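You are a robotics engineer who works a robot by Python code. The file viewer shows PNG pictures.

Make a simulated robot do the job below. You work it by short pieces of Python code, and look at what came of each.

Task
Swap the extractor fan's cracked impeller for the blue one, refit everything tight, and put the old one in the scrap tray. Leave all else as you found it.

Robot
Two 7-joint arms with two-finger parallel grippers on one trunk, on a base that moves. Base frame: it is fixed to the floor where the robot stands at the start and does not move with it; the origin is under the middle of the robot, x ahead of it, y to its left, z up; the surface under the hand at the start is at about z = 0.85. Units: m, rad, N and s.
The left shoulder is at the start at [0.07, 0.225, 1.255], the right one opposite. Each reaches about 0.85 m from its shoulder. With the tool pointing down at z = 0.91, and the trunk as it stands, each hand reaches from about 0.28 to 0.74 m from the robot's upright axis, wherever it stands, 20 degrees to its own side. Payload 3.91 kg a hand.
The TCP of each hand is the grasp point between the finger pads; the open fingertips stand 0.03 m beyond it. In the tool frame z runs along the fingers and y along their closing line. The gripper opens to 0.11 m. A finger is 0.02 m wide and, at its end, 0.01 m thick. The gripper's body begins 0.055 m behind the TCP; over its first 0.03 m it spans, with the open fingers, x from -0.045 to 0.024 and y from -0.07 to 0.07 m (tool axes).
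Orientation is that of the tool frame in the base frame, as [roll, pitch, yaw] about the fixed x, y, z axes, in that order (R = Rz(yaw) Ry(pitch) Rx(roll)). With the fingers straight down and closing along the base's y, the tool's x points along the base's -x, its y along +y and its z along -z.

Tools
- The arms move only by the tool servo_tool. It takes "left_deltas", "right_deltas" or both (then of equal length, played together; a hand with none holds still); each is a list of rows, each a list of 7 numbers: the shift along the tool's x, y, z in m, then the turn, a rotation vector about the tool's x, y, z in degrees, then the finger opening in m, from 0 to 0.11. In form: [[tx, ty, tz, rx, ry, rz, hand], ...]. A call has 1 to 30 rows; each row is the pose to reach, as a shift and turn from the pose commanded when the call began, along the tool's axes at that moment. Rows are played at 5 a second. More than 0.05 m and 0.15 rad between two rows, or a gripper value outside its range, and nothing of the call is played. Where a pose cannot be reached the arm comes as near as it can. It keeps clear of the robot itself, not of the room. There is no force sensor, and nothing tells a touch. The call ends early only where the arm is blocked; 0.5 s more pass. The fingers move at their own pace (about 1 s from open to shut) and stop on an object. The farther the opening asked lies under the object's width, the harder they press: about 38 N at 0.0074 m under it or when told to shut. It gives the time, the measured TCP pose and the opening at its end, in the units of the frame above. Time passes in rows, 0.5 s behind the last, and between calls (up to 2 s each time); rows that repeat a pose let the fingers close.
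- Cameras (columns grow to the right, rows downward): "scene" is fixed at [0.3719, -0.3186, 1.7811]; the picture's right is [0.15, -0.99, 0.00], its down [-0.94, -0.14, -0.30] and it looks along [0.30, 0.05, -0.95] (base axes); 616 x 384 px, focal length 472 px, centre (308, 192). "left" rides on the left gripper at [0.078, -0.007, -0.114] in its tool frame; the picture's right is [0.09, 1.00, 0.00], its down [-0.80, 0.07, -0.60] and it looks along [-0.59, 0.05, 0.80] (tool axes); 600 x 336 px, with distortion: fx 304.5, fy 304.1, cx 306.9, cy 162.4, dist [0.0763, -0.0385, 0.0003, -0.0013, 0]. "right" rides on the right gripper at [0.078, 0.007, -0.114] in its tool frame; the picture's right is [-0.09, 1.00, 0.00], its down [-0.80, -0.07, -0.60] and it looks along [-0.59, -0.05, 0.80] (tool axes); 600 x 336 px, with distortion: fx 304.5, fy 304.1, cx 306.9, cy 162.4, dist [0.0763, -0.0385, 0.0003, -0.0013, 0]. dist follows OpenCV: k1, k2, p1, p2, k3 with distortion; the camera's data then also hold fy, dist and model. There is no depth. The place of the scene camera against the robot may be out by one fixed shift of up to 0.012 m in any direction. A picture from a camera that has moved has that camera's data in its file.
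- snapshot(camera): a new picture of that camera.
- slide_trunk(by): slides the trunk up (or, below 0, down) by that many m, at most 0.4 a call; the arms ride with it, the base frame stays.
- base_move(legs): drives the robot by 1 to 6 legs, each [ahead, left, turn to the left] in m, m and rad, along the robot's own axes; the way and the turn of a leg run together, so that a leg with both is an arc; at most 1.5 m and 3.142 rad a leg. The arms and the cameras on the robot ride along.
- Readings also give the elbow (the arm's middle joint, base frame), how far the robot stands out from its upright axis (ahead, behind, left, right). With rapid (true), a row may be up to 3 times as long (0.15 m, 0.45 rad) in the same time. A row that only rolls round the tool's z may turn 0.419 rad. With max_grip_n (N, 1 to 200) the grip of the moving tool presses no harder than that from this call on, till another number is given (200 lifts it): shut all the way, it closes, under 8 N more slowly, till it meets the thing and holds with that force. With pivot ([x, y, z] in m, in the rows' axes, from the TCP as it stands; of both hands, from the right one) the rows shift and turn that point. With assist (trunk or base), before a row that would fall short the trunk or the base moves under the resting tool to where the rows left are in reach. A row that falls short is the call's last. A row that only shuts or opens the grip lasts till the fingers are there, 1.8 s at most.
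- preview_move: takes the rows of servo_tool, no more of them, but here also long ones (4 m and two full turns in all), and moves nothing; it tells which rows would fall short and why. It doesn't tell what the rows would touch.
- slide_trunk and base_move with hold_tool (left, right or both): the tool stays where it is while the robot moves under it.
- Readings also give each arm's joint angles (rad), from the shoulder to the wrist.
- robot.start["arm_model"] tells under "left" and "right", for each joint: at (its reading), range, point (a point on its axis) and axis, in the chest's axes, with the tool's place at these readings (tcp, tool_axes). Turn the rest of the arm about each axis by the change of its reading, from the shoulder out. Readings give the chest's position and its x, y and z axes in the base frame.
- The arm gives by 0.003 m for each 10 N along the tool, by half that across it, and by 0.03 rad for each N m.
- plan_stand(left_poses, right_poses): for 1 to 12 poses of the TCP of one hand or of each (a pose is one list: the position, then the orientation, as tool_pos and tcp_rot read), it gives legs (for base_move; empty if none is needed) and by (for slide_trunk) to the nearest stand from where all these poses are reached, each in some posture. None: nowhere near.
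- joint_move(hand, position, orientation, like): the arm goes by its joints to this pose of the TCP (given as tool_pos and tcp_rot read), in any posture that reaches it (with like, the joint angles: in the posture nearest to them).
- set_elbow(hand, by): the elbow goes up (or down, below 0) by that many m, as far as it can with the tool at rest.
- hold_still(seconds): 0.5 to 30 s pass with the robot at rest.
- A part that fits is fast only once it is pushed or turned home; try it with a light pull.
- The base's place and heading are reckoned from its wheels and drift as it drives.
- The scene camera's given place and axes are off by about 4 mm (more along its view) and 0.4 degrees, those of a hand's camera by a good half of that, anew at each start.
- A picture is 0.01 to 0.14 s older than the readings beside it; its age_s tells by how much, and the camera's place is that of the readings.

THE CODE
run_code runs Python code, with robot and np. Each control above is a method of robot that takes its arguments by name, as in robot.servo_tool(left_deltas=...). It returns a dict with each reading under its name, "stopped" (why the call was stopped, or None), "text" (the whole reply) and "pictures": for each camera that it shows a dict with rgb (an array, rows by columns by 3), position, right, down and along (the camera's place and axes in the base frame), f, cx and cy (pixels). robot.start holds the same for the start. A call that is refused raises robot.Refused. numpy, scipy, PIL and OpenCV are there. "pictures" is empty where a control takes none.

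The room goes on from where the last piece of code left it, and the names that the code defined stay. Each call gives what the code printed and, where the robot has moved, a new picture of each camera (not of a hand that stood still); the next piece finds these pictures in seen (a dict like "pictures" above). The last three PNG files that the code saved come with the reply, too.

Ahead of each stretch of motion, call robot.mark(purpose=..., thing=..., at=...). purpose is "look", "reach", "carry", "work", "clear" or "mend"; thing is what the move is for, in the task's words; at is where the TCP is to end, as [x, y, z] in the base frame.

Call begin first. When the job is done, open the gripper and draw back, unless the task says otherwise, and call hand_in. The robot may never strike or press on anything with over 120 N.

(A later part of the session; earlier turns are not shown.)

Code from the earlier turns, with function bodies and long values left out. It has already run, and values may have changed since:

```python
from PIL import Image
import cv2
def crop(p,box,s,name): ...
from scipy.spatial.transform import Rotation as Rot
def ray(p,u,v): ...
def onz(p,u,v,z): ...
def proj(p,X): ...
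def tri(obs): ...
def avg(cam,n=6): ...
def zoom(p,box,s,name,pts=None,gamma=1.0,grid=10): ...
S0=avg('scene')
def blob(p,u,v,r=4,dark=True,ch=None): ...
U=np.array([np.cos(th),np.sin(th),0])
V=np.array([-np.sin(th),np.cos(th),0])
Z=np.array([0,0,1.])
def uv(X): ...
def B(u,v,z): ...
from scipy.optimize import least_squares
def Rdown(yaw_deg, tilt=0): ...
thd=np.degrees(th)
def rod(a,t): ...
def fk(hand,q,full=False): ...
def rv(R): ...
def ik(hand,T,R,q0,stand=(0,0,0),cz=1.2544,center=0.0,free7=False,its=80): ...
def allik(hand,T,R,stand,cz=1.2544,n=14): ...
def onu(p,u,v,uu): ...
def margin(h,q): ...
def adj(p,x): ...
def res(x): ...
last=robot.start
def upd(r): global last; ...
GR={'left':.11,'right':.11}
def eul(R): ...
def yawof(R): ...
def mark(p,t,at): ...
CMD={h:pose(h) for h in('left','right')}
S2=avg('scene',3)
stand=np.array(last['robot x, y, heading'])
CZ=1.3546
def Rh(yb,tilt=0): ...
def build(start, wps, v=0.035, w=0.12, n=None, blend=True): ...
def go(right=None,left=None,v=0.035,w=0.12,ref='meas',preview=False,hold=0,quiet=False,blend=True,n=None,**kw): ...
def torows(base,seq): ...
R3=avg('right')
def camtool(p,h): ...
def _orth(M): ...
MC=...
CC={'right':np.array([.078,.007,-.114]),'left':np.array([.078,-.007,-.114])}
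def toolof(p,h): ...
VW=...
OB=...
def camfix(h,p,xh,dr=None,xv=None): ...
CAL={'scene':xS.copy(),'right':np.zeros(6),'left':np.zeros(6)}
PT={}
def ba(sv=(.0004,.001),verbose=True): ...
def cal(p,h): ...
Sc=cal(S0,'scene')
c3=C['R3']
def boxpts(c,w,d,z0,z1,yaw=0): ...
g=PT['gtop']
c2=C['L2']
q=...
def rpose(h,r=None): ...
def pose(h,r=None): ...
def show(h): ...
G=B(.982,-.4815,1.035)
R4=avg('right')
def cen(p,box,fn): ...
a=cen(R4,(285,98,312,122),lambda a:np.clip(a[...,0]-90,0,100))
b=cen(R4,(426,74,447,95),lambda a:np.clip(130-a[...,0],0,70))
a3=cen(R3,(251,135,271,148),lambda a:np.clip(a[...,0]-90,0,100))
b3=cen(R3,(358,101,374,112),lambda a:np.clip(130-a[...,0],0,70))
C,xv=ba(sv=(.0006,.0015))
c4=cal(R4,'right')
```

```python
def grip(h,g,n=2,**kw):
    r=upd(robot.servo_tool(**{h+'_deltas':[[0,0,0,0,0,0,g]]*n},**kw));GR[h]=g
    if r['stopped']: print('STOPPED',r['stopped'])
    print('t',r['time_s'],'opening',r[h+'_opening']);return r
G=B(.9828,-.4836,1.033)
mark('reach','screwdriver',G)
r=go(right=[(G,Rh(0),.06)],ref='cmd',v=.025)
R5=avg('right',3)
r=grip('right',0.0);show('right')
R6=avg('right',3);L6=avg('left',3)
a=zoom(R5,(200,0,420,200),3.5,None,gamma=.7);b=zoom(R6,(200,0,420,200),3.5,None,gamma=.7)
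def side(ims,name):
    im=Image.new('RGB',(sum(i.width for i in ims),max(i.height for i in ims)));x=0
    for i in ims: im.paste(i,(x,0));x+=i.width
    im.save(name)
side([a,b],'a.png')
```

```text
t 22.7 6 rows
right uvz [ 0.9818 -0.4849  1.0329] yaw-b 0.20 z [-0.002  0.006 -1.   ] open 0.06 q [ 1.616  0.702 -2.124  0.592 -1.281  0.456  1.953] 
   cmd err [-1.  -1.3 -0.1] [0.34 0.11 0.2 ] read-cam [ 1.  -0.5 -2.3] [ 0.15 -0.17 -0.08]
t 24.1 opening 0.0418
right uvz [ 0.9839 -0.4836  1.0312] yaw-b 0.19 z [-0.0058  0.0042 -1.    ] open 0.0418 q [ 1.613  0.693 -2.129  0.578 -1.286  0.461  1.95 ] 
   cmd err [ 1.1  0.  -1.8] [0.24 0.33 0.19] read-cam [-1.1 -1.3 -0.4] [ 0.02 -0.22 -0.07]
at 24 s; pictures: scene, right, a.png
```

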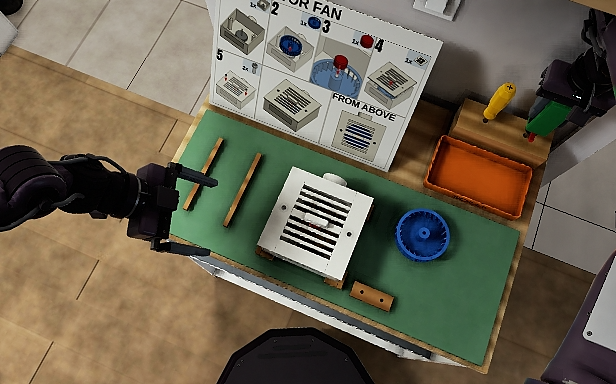

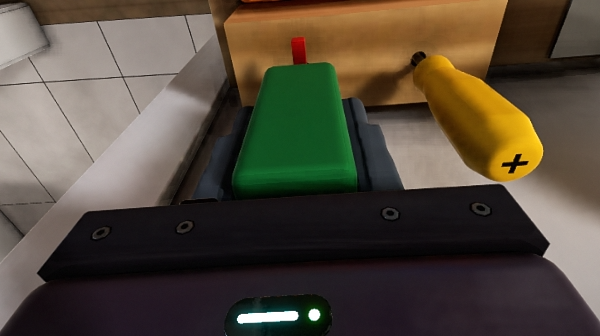

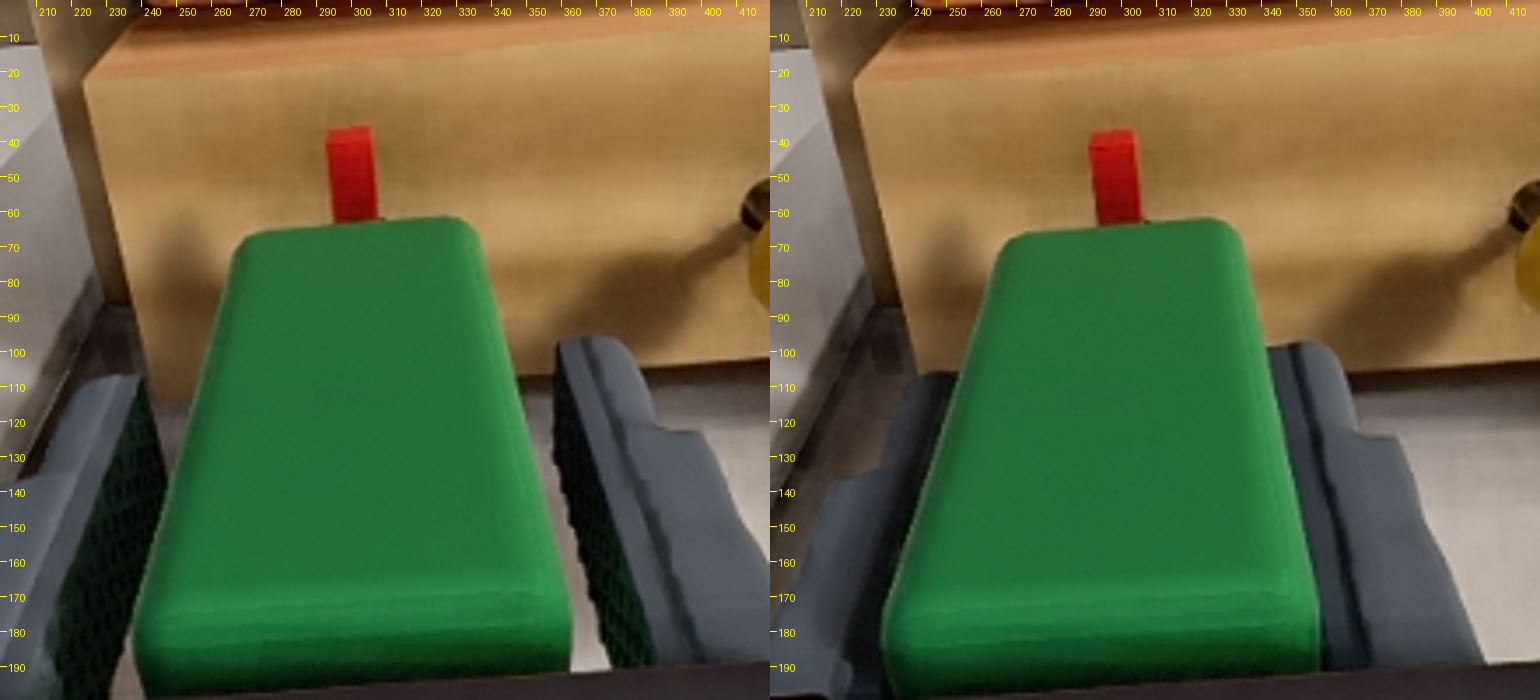

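```python
LOG={'right':[],'left':[]}
def show(h,log=True):
    T,R=pose(h);T2,R2_=rpose(h);Tm=(T+T2)/2;Rm=Rot.from_rotvec(rv(R2_@R.T)/2).as_matrix()@R
    e=uv(Tm-CMD[h][0])*1000;LOG[h].append(e)
    print(h,'cmd',uv(CMD[h][0]),'yaw %.1f'%(yawof(CMD[h][1])-thd),'| meas-cmd mm',np.round(e,1),'deg',np.round(np.degrees(uv(rv(Rm@CMD[h][1].T))),2),'open',last[h+'_opening'],'q',np.round(last[h+'_joint angles'],3))
    return Tm,Rm
def view(h,n=5):
    p=avg(h,n)
    if h=='scene': return cal(p,h)
    T,R=toolof(p,h);T2,R2_=rpose(h);Tm=(T+T2)/2;Rm=Rot.from_rotvec(rv(R2_@R.T)/2).as_matrix()@R
    p['position']=Tm+Rm@CC[h];p['right'],p['down'],p['along']=(Rm@MC[h]).T;p['cmd']=CMD[h];p['hand']=h
    return cal(p,h)|{'raw':p}
GRACK=CMD['right']
mark('carry','screwdriver',B(.88,-.44,1.135))
r=go(right=[(G+.078*Z,),(B(.93,-.465,1.125),),(B(.86,-.42,1.135),)],ref='cmd',v=.025,blend=False)
v7=view('right');l7=view('left');s7=view('scene')
zoom(l7,(280,110,440,215),8,'a.png')
zoom(s7,(400,60,616,260),5,'b.png')
```

```text
t 27.2 11 rows
right cmd [ 0.86  -0.42   1.135] yaw -0.0 | meas-cmd mm [-0.2 -1.6 -0.3] deg [-0.02  0.28  0.17] open 0.0419 q [ 2.114  1.031 -2.192  1.553 -1.429  0.271  2.461]
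at 27 s; pictures: scene, right, a.png, b.png
```

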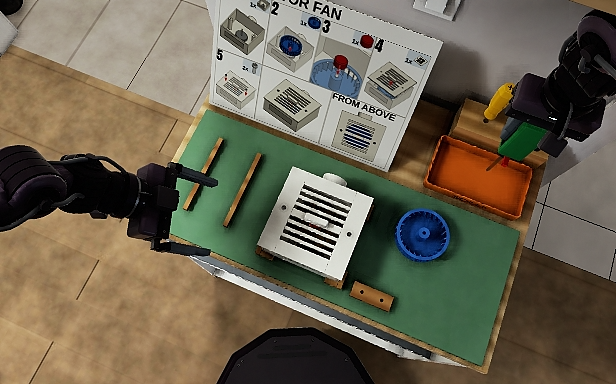

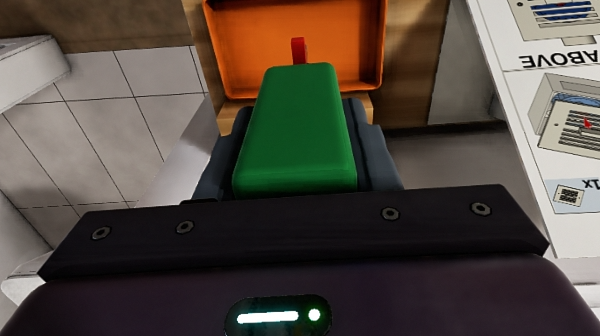

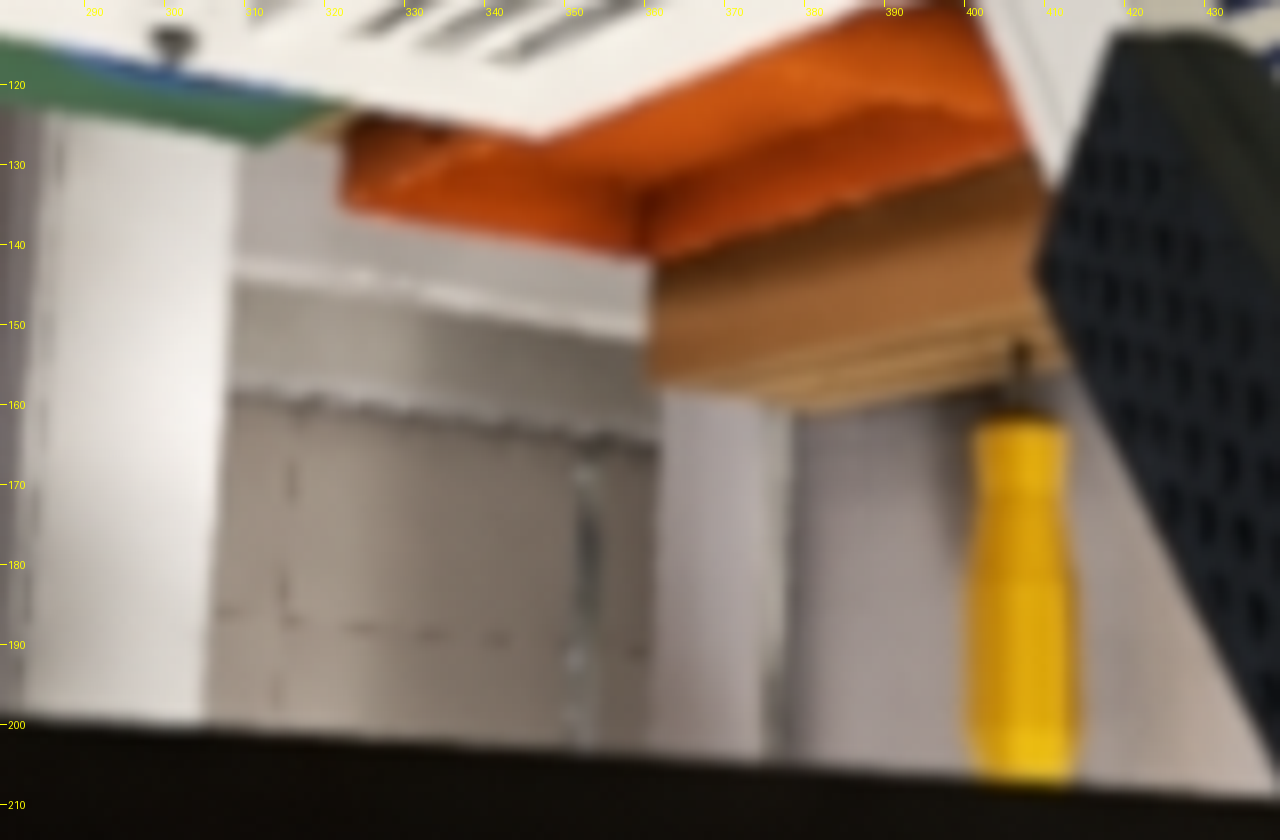

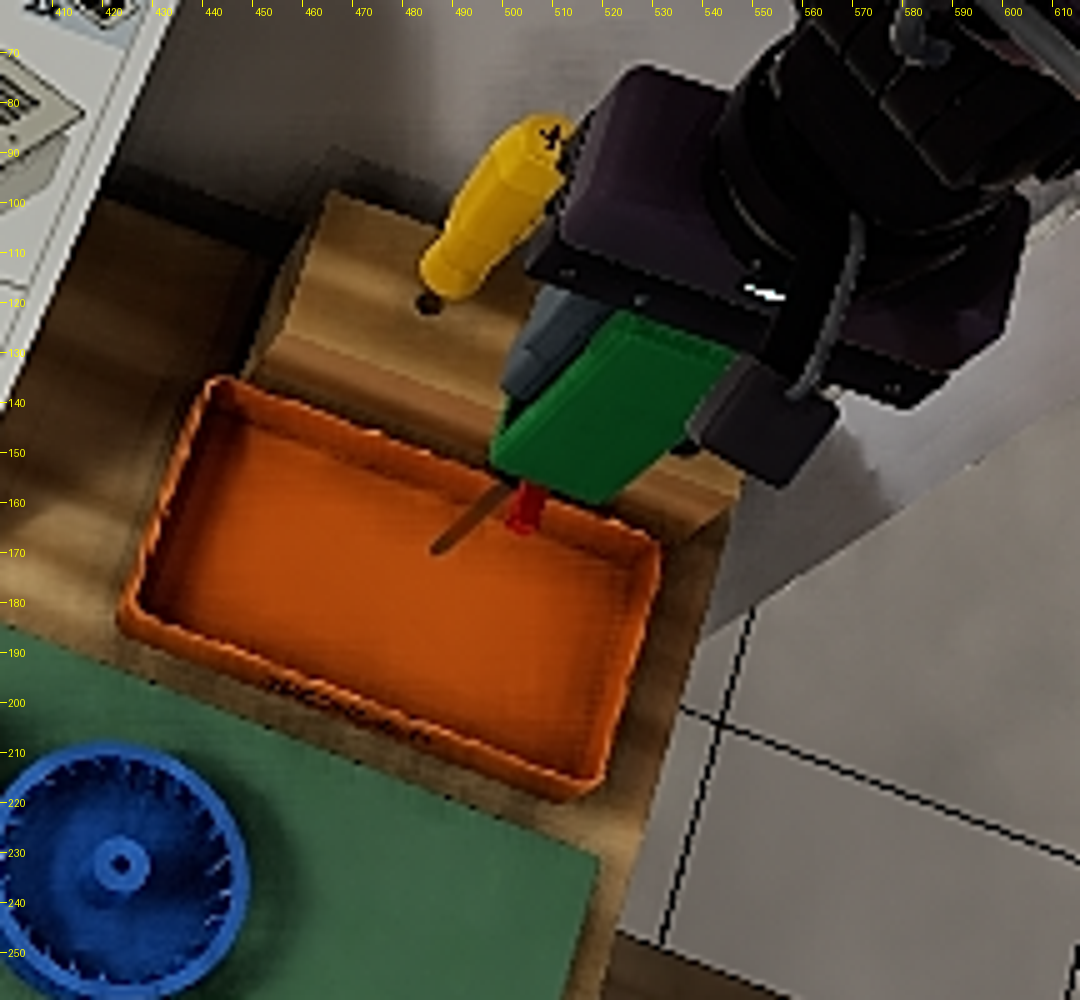

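```python
X,e=tri([(s7,486.2,170.3),(l7,352.7,166)]);print(uv(X),e,v7['R'].T@(X-v7['T']))
for L in (.165,.17,.175,.18): print(L,proj(s7,v7['T']+v7['R'][:,2]*L),proj(l7,v7['T']+v7['R'][:,2]*L))
sR=PT['screwR'];sL=PT['screwL']
H=sR+Z*(.178+.018)
way=[(B(.76,-.33,1.14),Rh(85)),(H,Rh(170))]
go(right=way,ref='cmd',w=.14,preview=True);
```

```text
[ 0.8569 -0.4204  0.9632] [0.0013 0.0013] [0.0021 0.0013 0.1715]
0.165 [488.464  169.0869] [353.6793 169.3217]
0.17 [487.4644 170.0478] [353.764  167.0561]
0.175 [486.4756 170.9984] [353.8488 164.7955]
0.18 [485.4973 171.9389] [353.9338 162.5399]
24 rows; every row is in reach
at 27 s; pictures: scene
```

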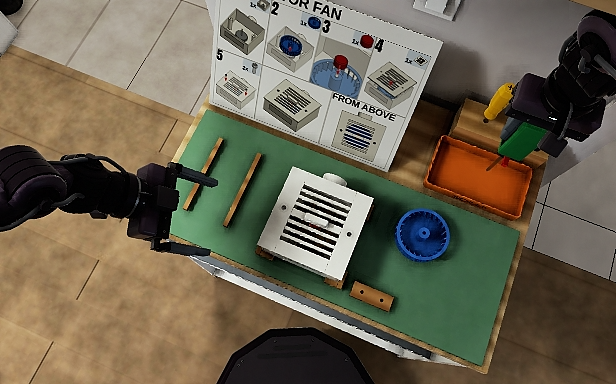

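```python
H=sR+Z*(.174+.012)
mark('carry','screwdriver to the right screw',H)
r=go(right=[(B(.76,-.33,1.14),Rh(85)),(H+.006*Z+B(.01,-.01,0),Rh(160)),(H,Rh(170))],ref='cmd',w=.14)
def look(X,name='a.png',hw=(22,22,40),n=6,extra=None):
    s,l,v=view('scene',n),view('left',n),view('right',3);ims=[]
    for c,h in zip((s,l,v),hw):
        u,w_=proj(c,X).round().astype(int);pts=[proj(c,X)]+([proj(c,e) for e in extra] if extra is not None else [])
        ims.append(zoom(c,(u-h,w_-h,u+h,w_+h),520/(2*h),None,pts,.8,grid=5 if h<30 else 10))
    side(ims,name);return s,l,v
s8,l8,v8=look(sR,extra=[CMD['right'][0]-.173*Z])
```

```text
t 32.9 24 rows
right cmd [ 0.6534 -0.2244  1.1212] yaw 170.0 | meas-cmd mm [-0.3 -0.3  0.6] deg [ 0.34 -0.06 -0.09] open 0.0419 q [ 2.161  0.62  -2.119  2.145 -1.155  0.293  0.501]
at 33 s; pictures: scene, right, a.png
```

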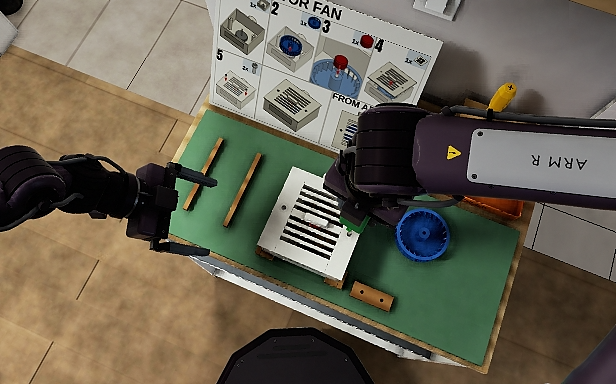

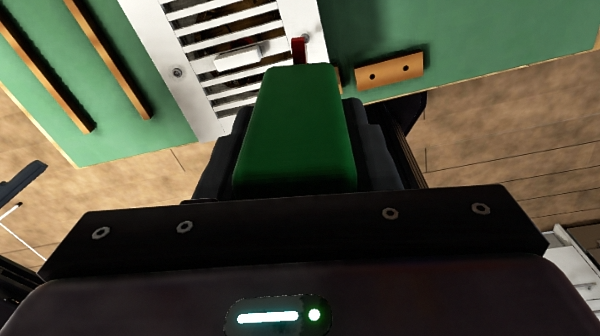

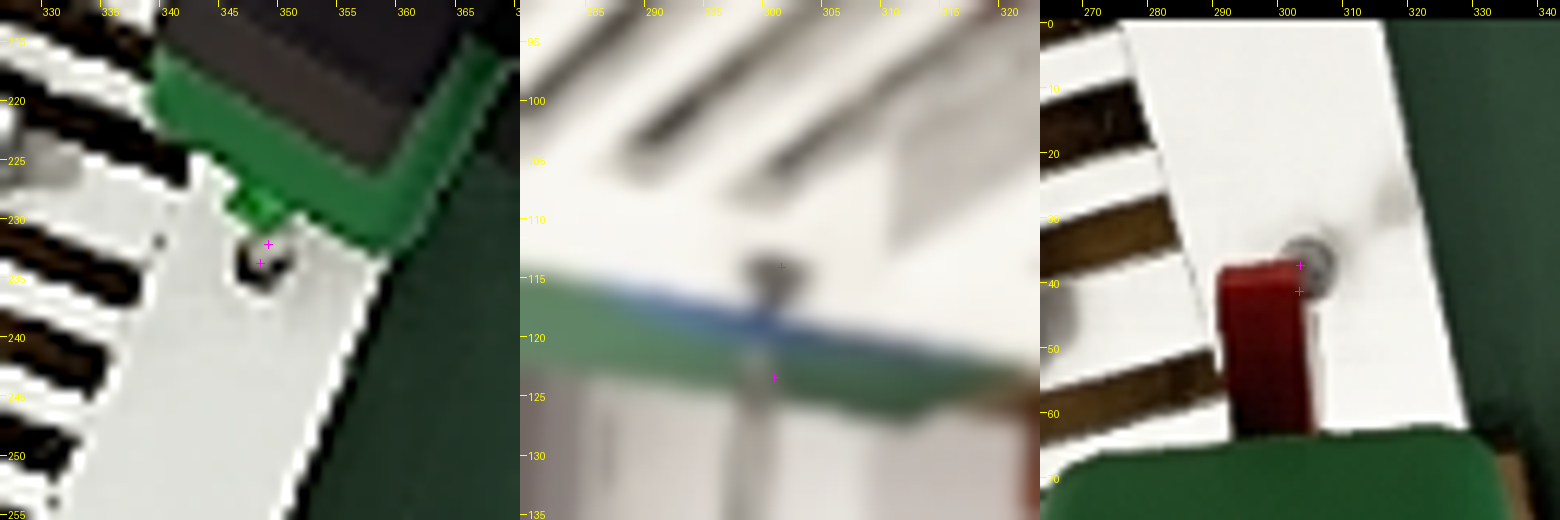

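```python
s8=view('scene',12);l8=view('left',12)
zoom(s8,(325,195,385,245),16,'a.png',gamma=.7,grid=5)
zoom(l8,(265,100,335,205),10,'b.png',gamma=.8,grid=5)
zoom(v8,(270,15,340,75),14,'c.png',gamma=1.2,grid=5)
```

```text
at 33 s; pictures: a.png, b.png, c.png
```

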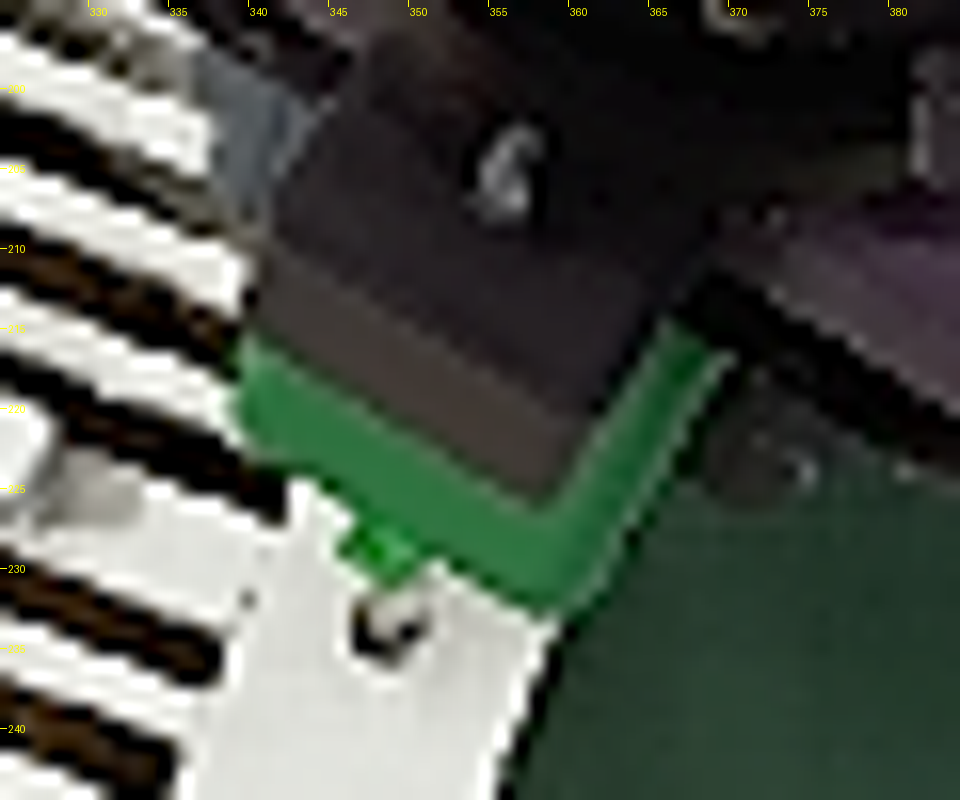

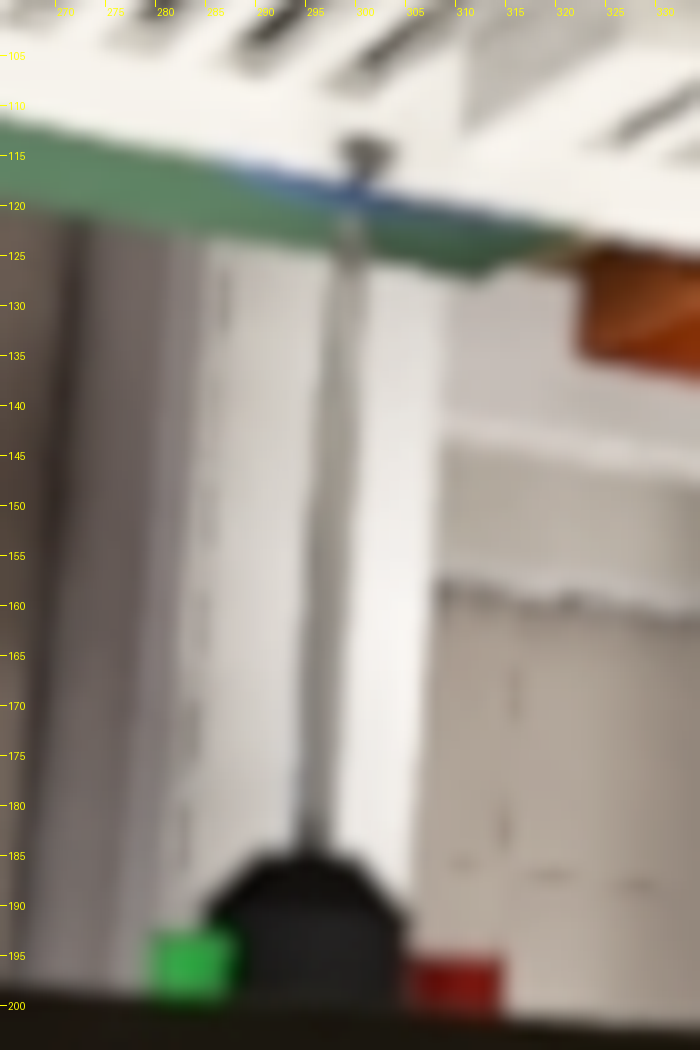

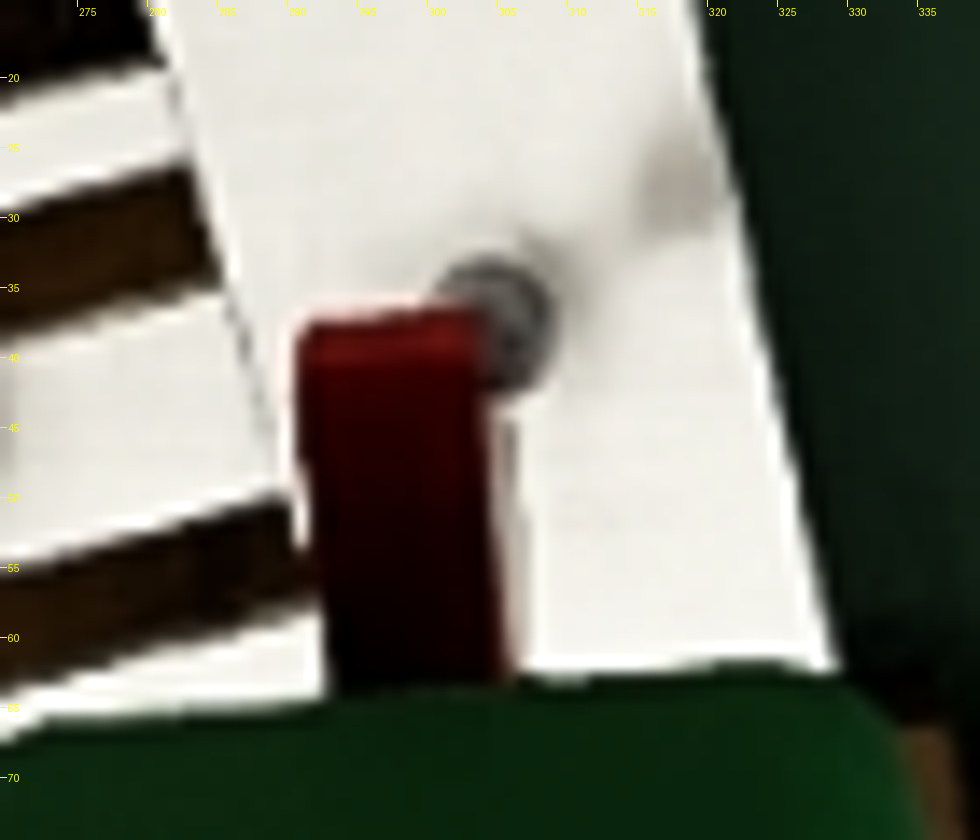

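```python
def rel(h,du=0,dv=0,dz=0,yaw=0,n=2,g=None,quiet=False,**kw):
    T,R=CMD[h];return go(**{h:[(T+B(du,dv,dz)/1000,rod(Z,np.radians(yaw))@R,g)]},ref='cmd',n=n,quiet=quiet,**kw)
mark('work','right screw',sR+.175*Z)
r=rel('right',1.8,-1.0,-3.5)
s9,l9,v9=look(sR,hw=(14,14,20),n=8)
```

```text
t 33.6 2 rows
right cmd [ 0.6552 -0.2254  1.1177] yaw 170.0 | meas-cmd mm [-0.3 -1.3 -0.9] deg [ 0.31 -0.14 -0.15] open 0.0419 q [ 2.154  0.625 -2.128  2.143 -1.152  0.281  0.492]
at 34 s; pictures: scene, right, a.png
```

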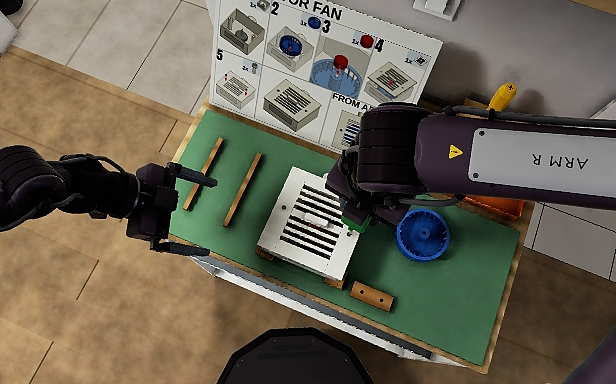

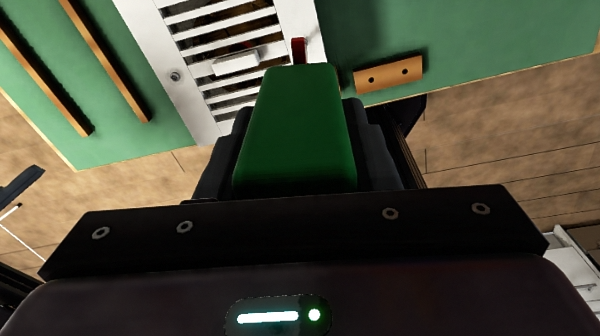

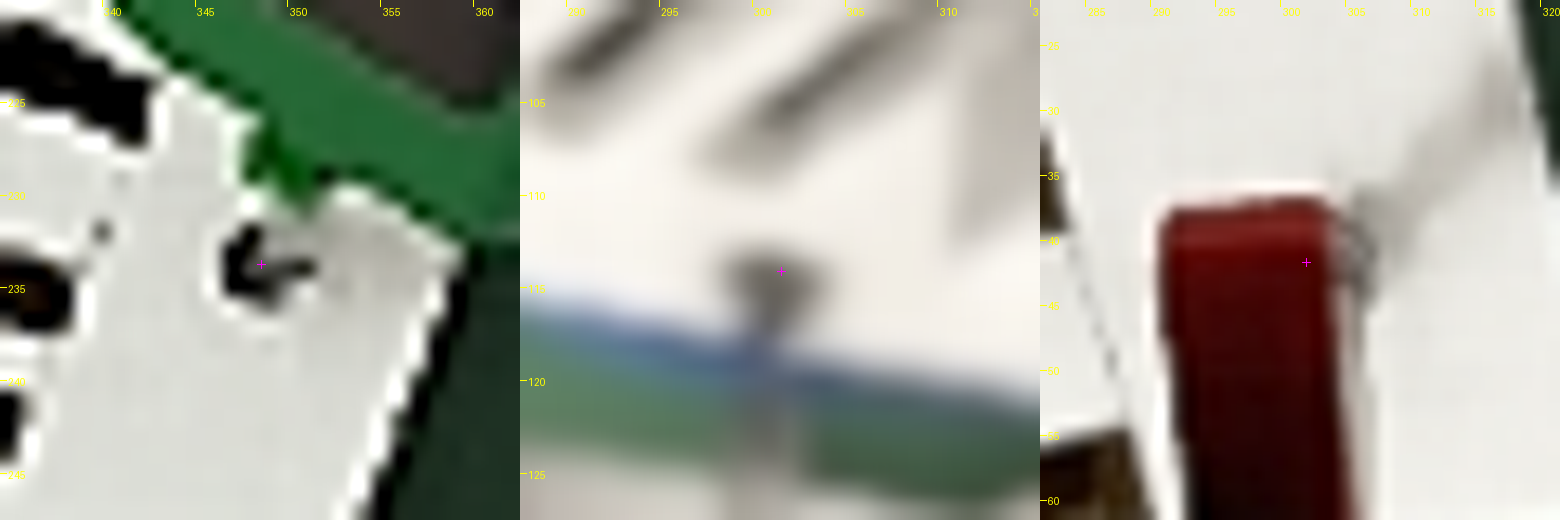

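```python
mark('work','right screw',sR+.170*Z)
r=rel('right',0,0.6,-7,n=3)
s10,l10,v10=look(sR,hw=(14,14,20),n=4)
print(proj(v10,PT['screwL']),blob(v10,*proj(v10,PT['screwL']),7),blob(v9,*proj(v9,PT['screwL']),7),blob(v8,*proj(v8,PT['screwL']),7))
side([zoom(l,(265,100,335,205),6,None,gamma=.8,grid=5) for l in (l8,l9,l10)],'b.png')
```

```text
t 34.5 3 rows
right cmd [ 0.6552 -0.2248  1.1107] yaw 170.0 | meas-cmd mm [-0.9 -0.   2.2] deg [ 0.33 -0.12 -0.1 ] open 0.0419 q [ 2.138  0.616 -2.131  2.136 -1.145  0.267  0.494]
[173.3714  76.6685] (np.float64(173.4648150591547), np.float64(77.97902097902097)) (np.float64(174.69071226224202), np.float64(76.60602994738971)) (np.float64(176.889021280652), np.float64(72.50608869718562))
at 35 s; pictures: scene, right, a.png, b.png
```

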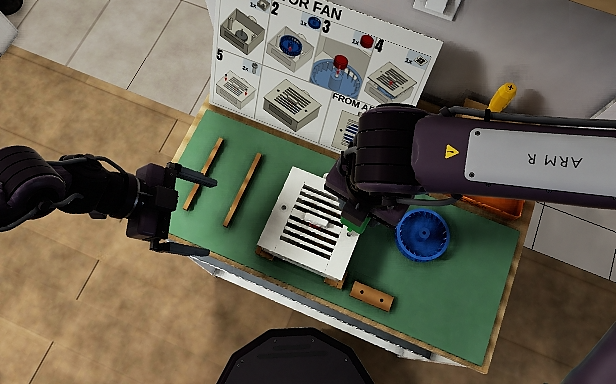

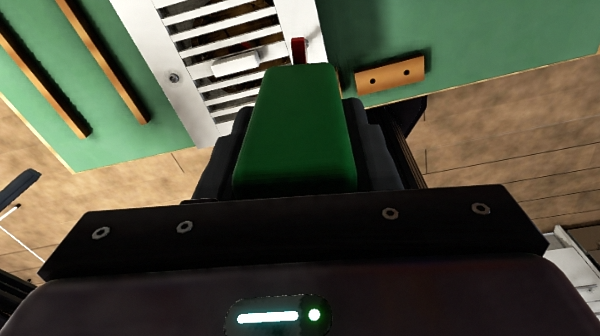

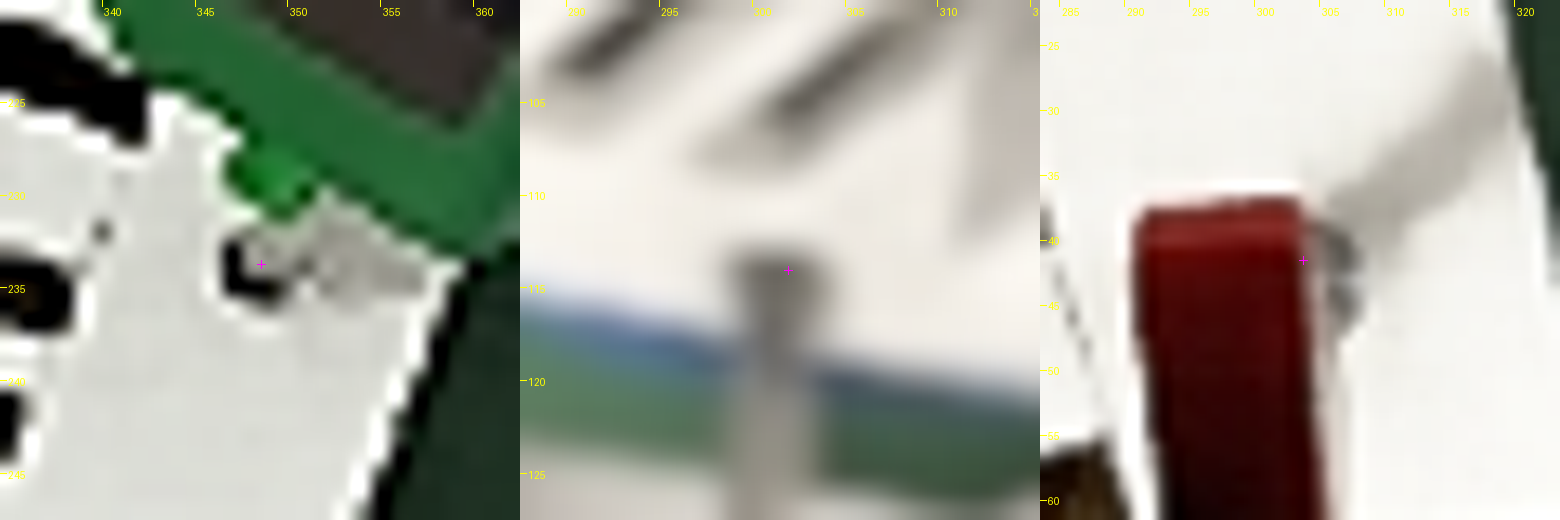

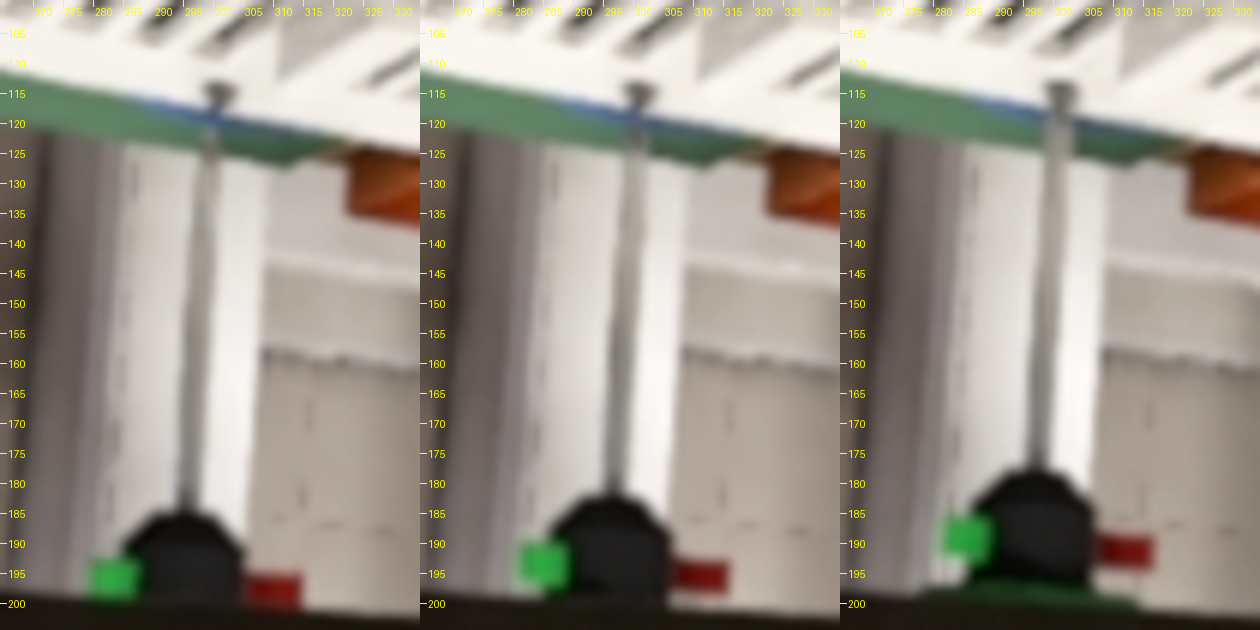

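```python
def tabs(l,X=None):
    X=CMD['right'][0]-.077*Z if X is None else X
    u,v=proj(l,X).round().astype(int);h=int(0.04*304/np.linalg.norm(X-l['position']));box=(u-h,v-h//2,u+h,min(v+h//2,199))
    g=cen(l,box,lambda a:np.clip(a[...,1]-a[...,0]-55,0,40)+1e-9);r_=cen(l,box,lambda a:np.clip(a[...,0]-a[...,1]-35,0,30)+1e-9)
    return np.round(g,2),np.round(r_,2)
for l in(l8,l9,l10):print(tabs(l))
r=upd(robot.hold_still(seconds=1.5));show('right')
s11,l11,v11=look(sR,hw=(14,14,20),n=4);print(tabs(l11))
```

```text
(array([283.59, 195.95]), array([310.77, 196.95]))
(array([285.26, 193.72]), array([312.31, 195.67]))
(array([285.7 , 189.25]), array([313.06, 191.43]))
right cmd [ 0.6552 -0.2248  1.1107] yaw 170.0 | meas-cmd mm [-0.7  0.1  2.1] deg [ 0.35 -0.15  0.  ] open 0.0419 q [ 2.138  0.614 -2.131  2.135 -1.147  0.269  0.492]
(array([285.6 , 189.24]), array([313.01, 191.48]))
at 36 s; pictures: scene, a.png
```

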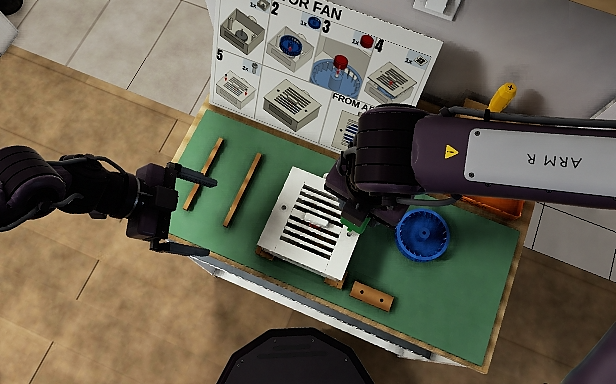

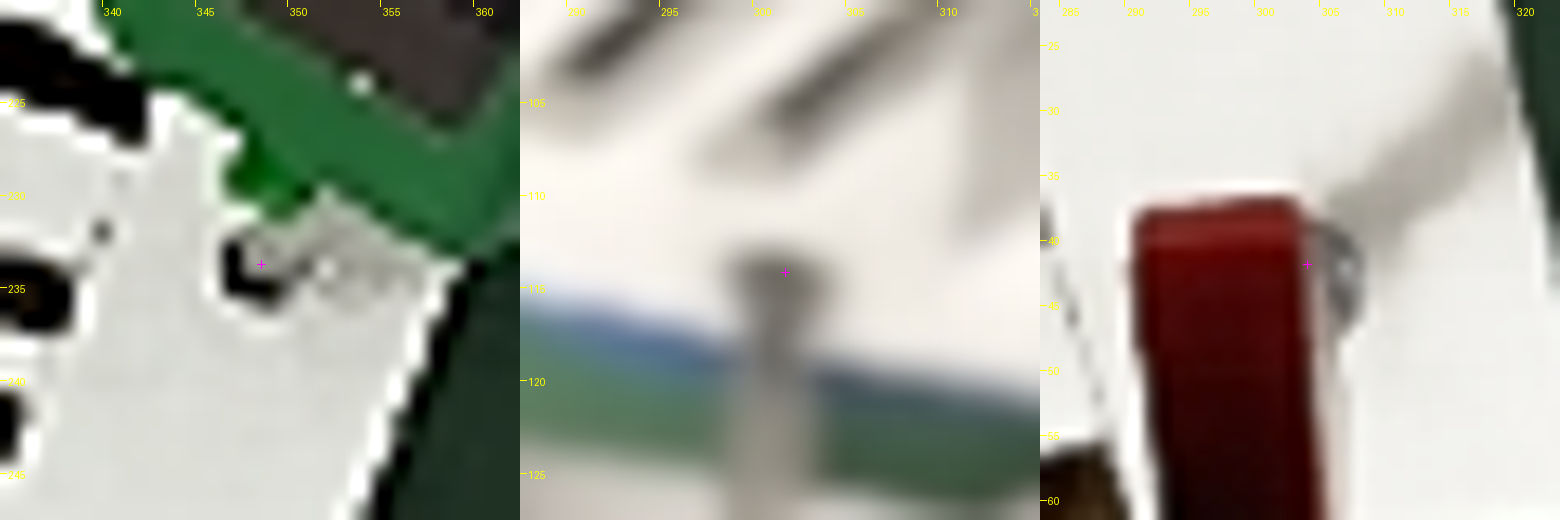

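```python
r=rel('right',0,0,-3.5,n=2,hold=2)
fr=[]
for i in range(4):
    l=robot.snapshot(camera='left')['pictures']['left'];v=robot.snapshot(camera='right')['pictures']['right'];print(tabs(cal(l,'left')));fr.append(zoom(v,(290,28,320,58),12,None,grid=5))
side(fr,'b.png')
s12,l12,v12=look(sR,hw=(14,14,20),n=4);print(tabs(l12))
```

```text
t 37.0 4 rows
right cmd [ 0.6552 -0.2248  1.1072] yaw 170.0 | meas-cmd mm [0.6 0.1 4.8] deg [0.13 0.09 0.41] open 0.0419 q [ 2.133  0.609 -2.131  2.126 -1.147  0.272  0.485]
(array([285.88, 188.67]), array([313.37, 190.81]))
(array([285.89, 188.66]), array([313.36, 190.82]))
(array([285.86, 188.66]), array([313.35, 190.82]))
(array([285.88, 188.67]), array([313.33, 190.81]))
(array([285.87, 188.66]), array([313.37, 190.8 ]))
at 38 s; pictures: scene, b.png, a.png
```

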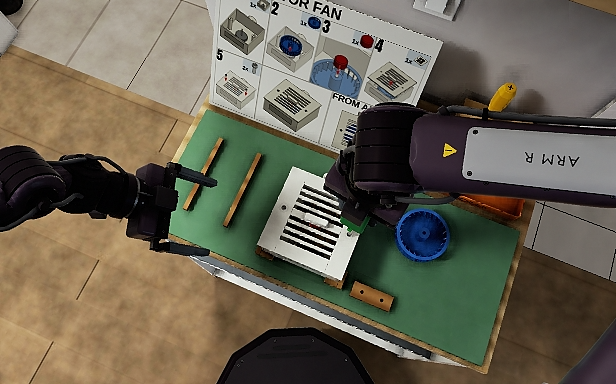

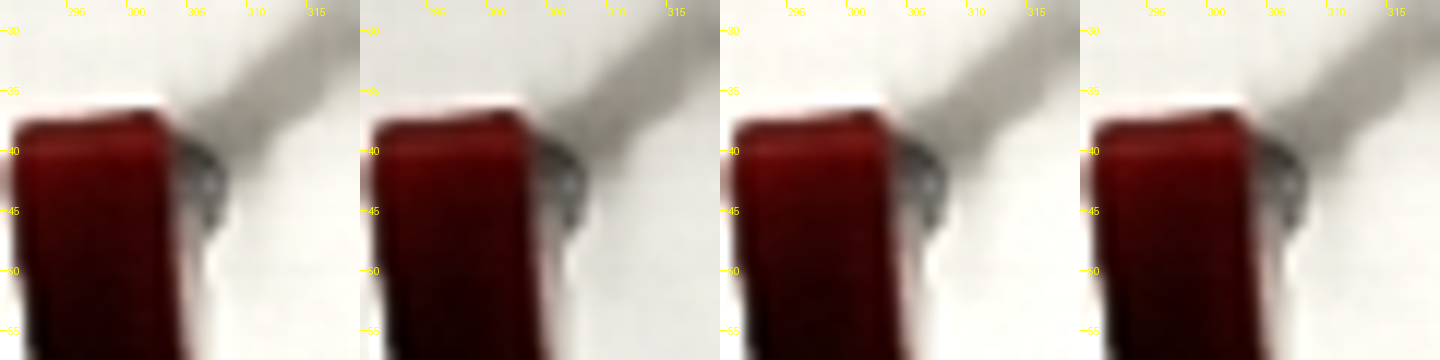

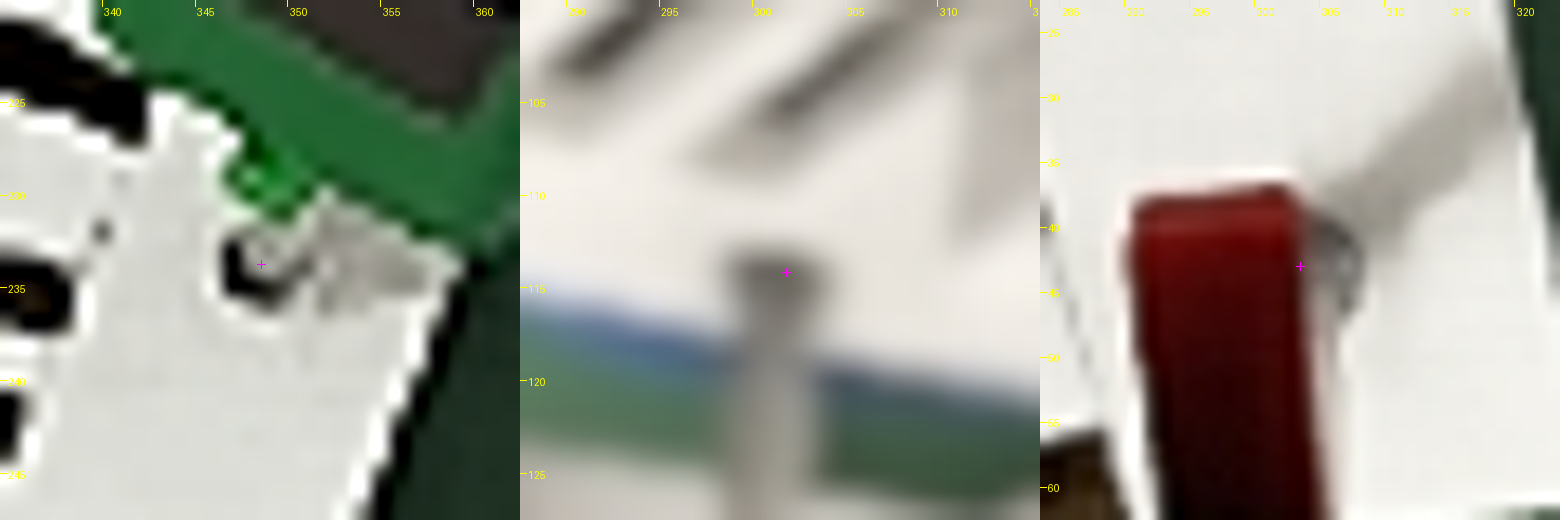

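```python
MASKR=np.zeros((336,600),np.uint8);MASKR[4:175,4:215]=255;MASKR[4:175,410:596]=255;MASKR[4:55,215:275]=255;MASKR[4:58,335:410]=255
def flow(p,q,mask=MASKR):
    g=lambda x:cv2.normalize(cv2.GaussianBlur(cv2.cvtColor(x['rgb'],cv2.COLOR_RGB2GRAY),(0,0),.7),None,0,255,cv2.NORM_MINMAX)
    a,b=g(p),g(q);m=mask>0;b=np.clip(b*(a[m].mean()/b[m].mean()),0,255).astype(np.uint8)
    f=cv2.goodFeaturesToTrack(a,120,.02,7,mask=mask);f2,st,er=cv2.calcOpticalFlowPyrLK(a,b,f,None,winSize=(15,15),maxLevel=2)
    k=st[:,0]==1;return f[k,0],f2[k,0]
def relpose(p,q):
    f,f2=flow(p,q);X=[]
    for u,v in f:
        P=onz(p,u,v,.9335);w=uv(P)
        if not(.565<w[0]<.742 and -.247<w[1]<-.07):
            P=onz(p,u,v,.856);w=uv(P)
            if w[0]<.515 or w[1]>.19 or w[1]<-.565: P=onz(p,u,v,0.)
        X.append(P)
    X=np.array(X)
    def r(x):
        R=Rot.from_rotvec(x[3:]).as_matrix();c=dict(p);c['position']=p['T']+x[:3]+R@(p['position']-p['T'])
        for k in('right','down','along'):c[k]=R@p[k]
        return (proj(c,X)-f2).ravel()
    s=least_squares(r,np.zeros(6),loss='cauchy',f_scale=.2,x_scale=.001)
    print(len(f),'shift mm',np.round(uv(s.x[:3])*1000,2),'rot deg',np.round(np.degrees(uv(s.x[3:])),2),'med',np.median(np.abs(s.fun)).round(2));return s.x
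relpose(v8,v9);relpose(v9,v10);relpose(v10,v11);relpose(v11,v12);
side([zoom(l,(280,105,320,200),8,None,gamma=1,grid=5) for l in (l9,l10,l11,l12)],'b.png')
side([zoom(v,(285,28,325,68),9,None,gamma=1.3,grid=5) for v in (v9,v10,v11,v12)],'a.png')
```

```text
64 shift mm [ 2.17 -2.12 -3.43] rot deg [-0.02 -0.04 -0.01] med 0.18
63 shift mm [-0.49  1.25 -5.75] rot deg [-0.05  0.02  0.02] med 0.12
58 shift mm [ 0.01  0.13 -0.1 ] rot deg [-0.04  0.01  0.03] med 0.06
59 shift mm [ 0.6   0.37 -1.32] rot deg [-0.18  0.18  0.74] med 0.16
at 38 s; pictures: b.png, a.png
```

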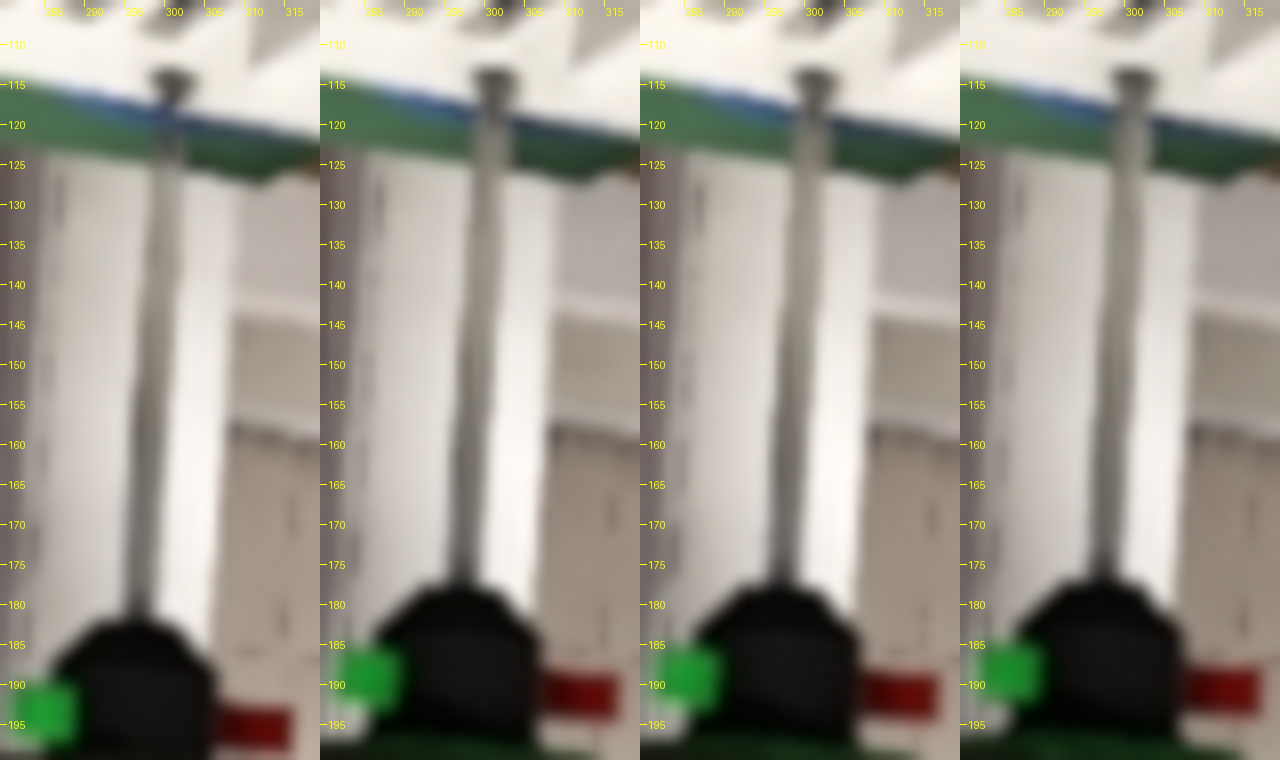

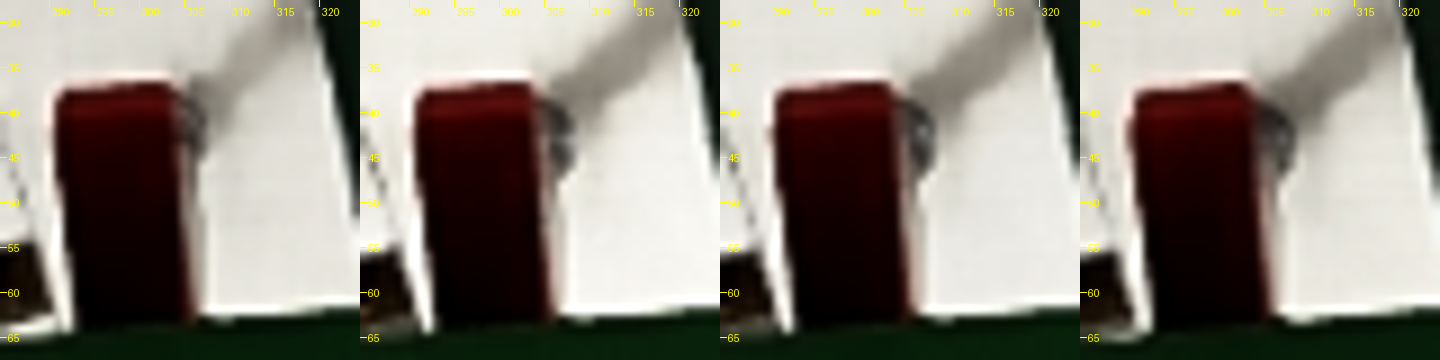

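```python
def onplane(p,u,v,P,n):
    o,d=ray(p,u,v);return o+d*((P-o)@n)/(d@n)
T,R=v10['T'],v10['R']
for n,u,v in[('red lo',316.5,188.5),('red hi',316.3,194.5),('nose bottom',297.3,177.7),('body bottom',296,196.5),('green',284.5,189.2)]:
    print(n,R.T@(onplane(l10,u,v,T,R[:,1])-T))
TLm=np.mean([l['T'] for l in(l7,l8,l9,l10,l11,l12)],0);RLm=Rot.from_matrix([l['R'] for l in(l7,l8,l9,l10,l11,l12)]).mean().as_matrix()
print(uv(TLm),uv(CMD['left'][0]),np.degrees(rv(RLm@CMD['left'][1].T)))
E=TLm+RLm@np.array([-.0095,.059,.0297]);print(uv(E))
Rsw=Rh(290);Tsw=E-Rsw[:,0]*(.029+.010)+.078*Z;print(uv(Tsw))
way=[(CMD['right'][0]+.03*Z,),(B(.648,-.06,1.137),Rh(275)),(Tsw+B(0.003,-.008,.02),Rsw),(Tsw,Rsw)]
seq=go(right=way,ref='cmd',w=.14,preview=True)
q=np.array(last['right_joint angles'])
for T,R,g in seq['right'][::3]+seq['right'][-1:]:
    q,e=ik('right',T,R,q,stand,CZ);print(uv(T),np.round(q,2),round(e,4))
```

```text
red lo [0.0301 0.     0.0794]
red hi [0.0304 0.     0.0713]
nose bottom [-0.0016  0.      0.0908]
body bottom [-0.0015 -0.      0.0662]
green [-0.0194 -0.      0.0742]
[0.5639 0.0235 1.0357] [0.563  0.0248 1.0345] [-0.0619  0.2203 -0.2082]
[0.6288 0.0174 1.0212]
[ 0.6421 -0.0193  1.0992]
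19 rows; every row is in reach
[ 0.6552 -0.2248  1.1157] [ 2.13  0.6  -2.13  2.11 -1.15  0.28  0.48] 0.0
[ 0.6541 -0.1991  1.1372] [ 2.17  0.52 -2.1   2.06 -1.15  0.36  0.23] 0.0
[ 0.6525 -0.1626  1.1371] [ 2.17  0.39 -2.11  1.96 -1.1   0.41 -0.13] 0.0
[ 0.6509 -0.126   1.1371] [ 2.17  0.26 -2.13  1.85 -1.04  0.46 -0.5 ] 0.0
[ 0.6493 -0.0895  1.137 ] [ 2.19  0.13 -2.16  1.74 -0.98  0.52 -0.87] 0.0
[ 0.6471 -0.0499  1.1311] [ 2.19 -0.02 -2.21  1.61 -0.89  0.6  -1.24] 0.0
[ 0.6421 -0.0193  1.0992] [ 2.12 -0.14 -2.26  1.49 -0.83  0.6  -1.38] 0.0
[ 0.6421 -0.0193  1.0992] [ 2.12 -0.14 -2.26  1.49 -0.83  0.6  -1.38] 0.0
at 38 s; pictures: scene
```

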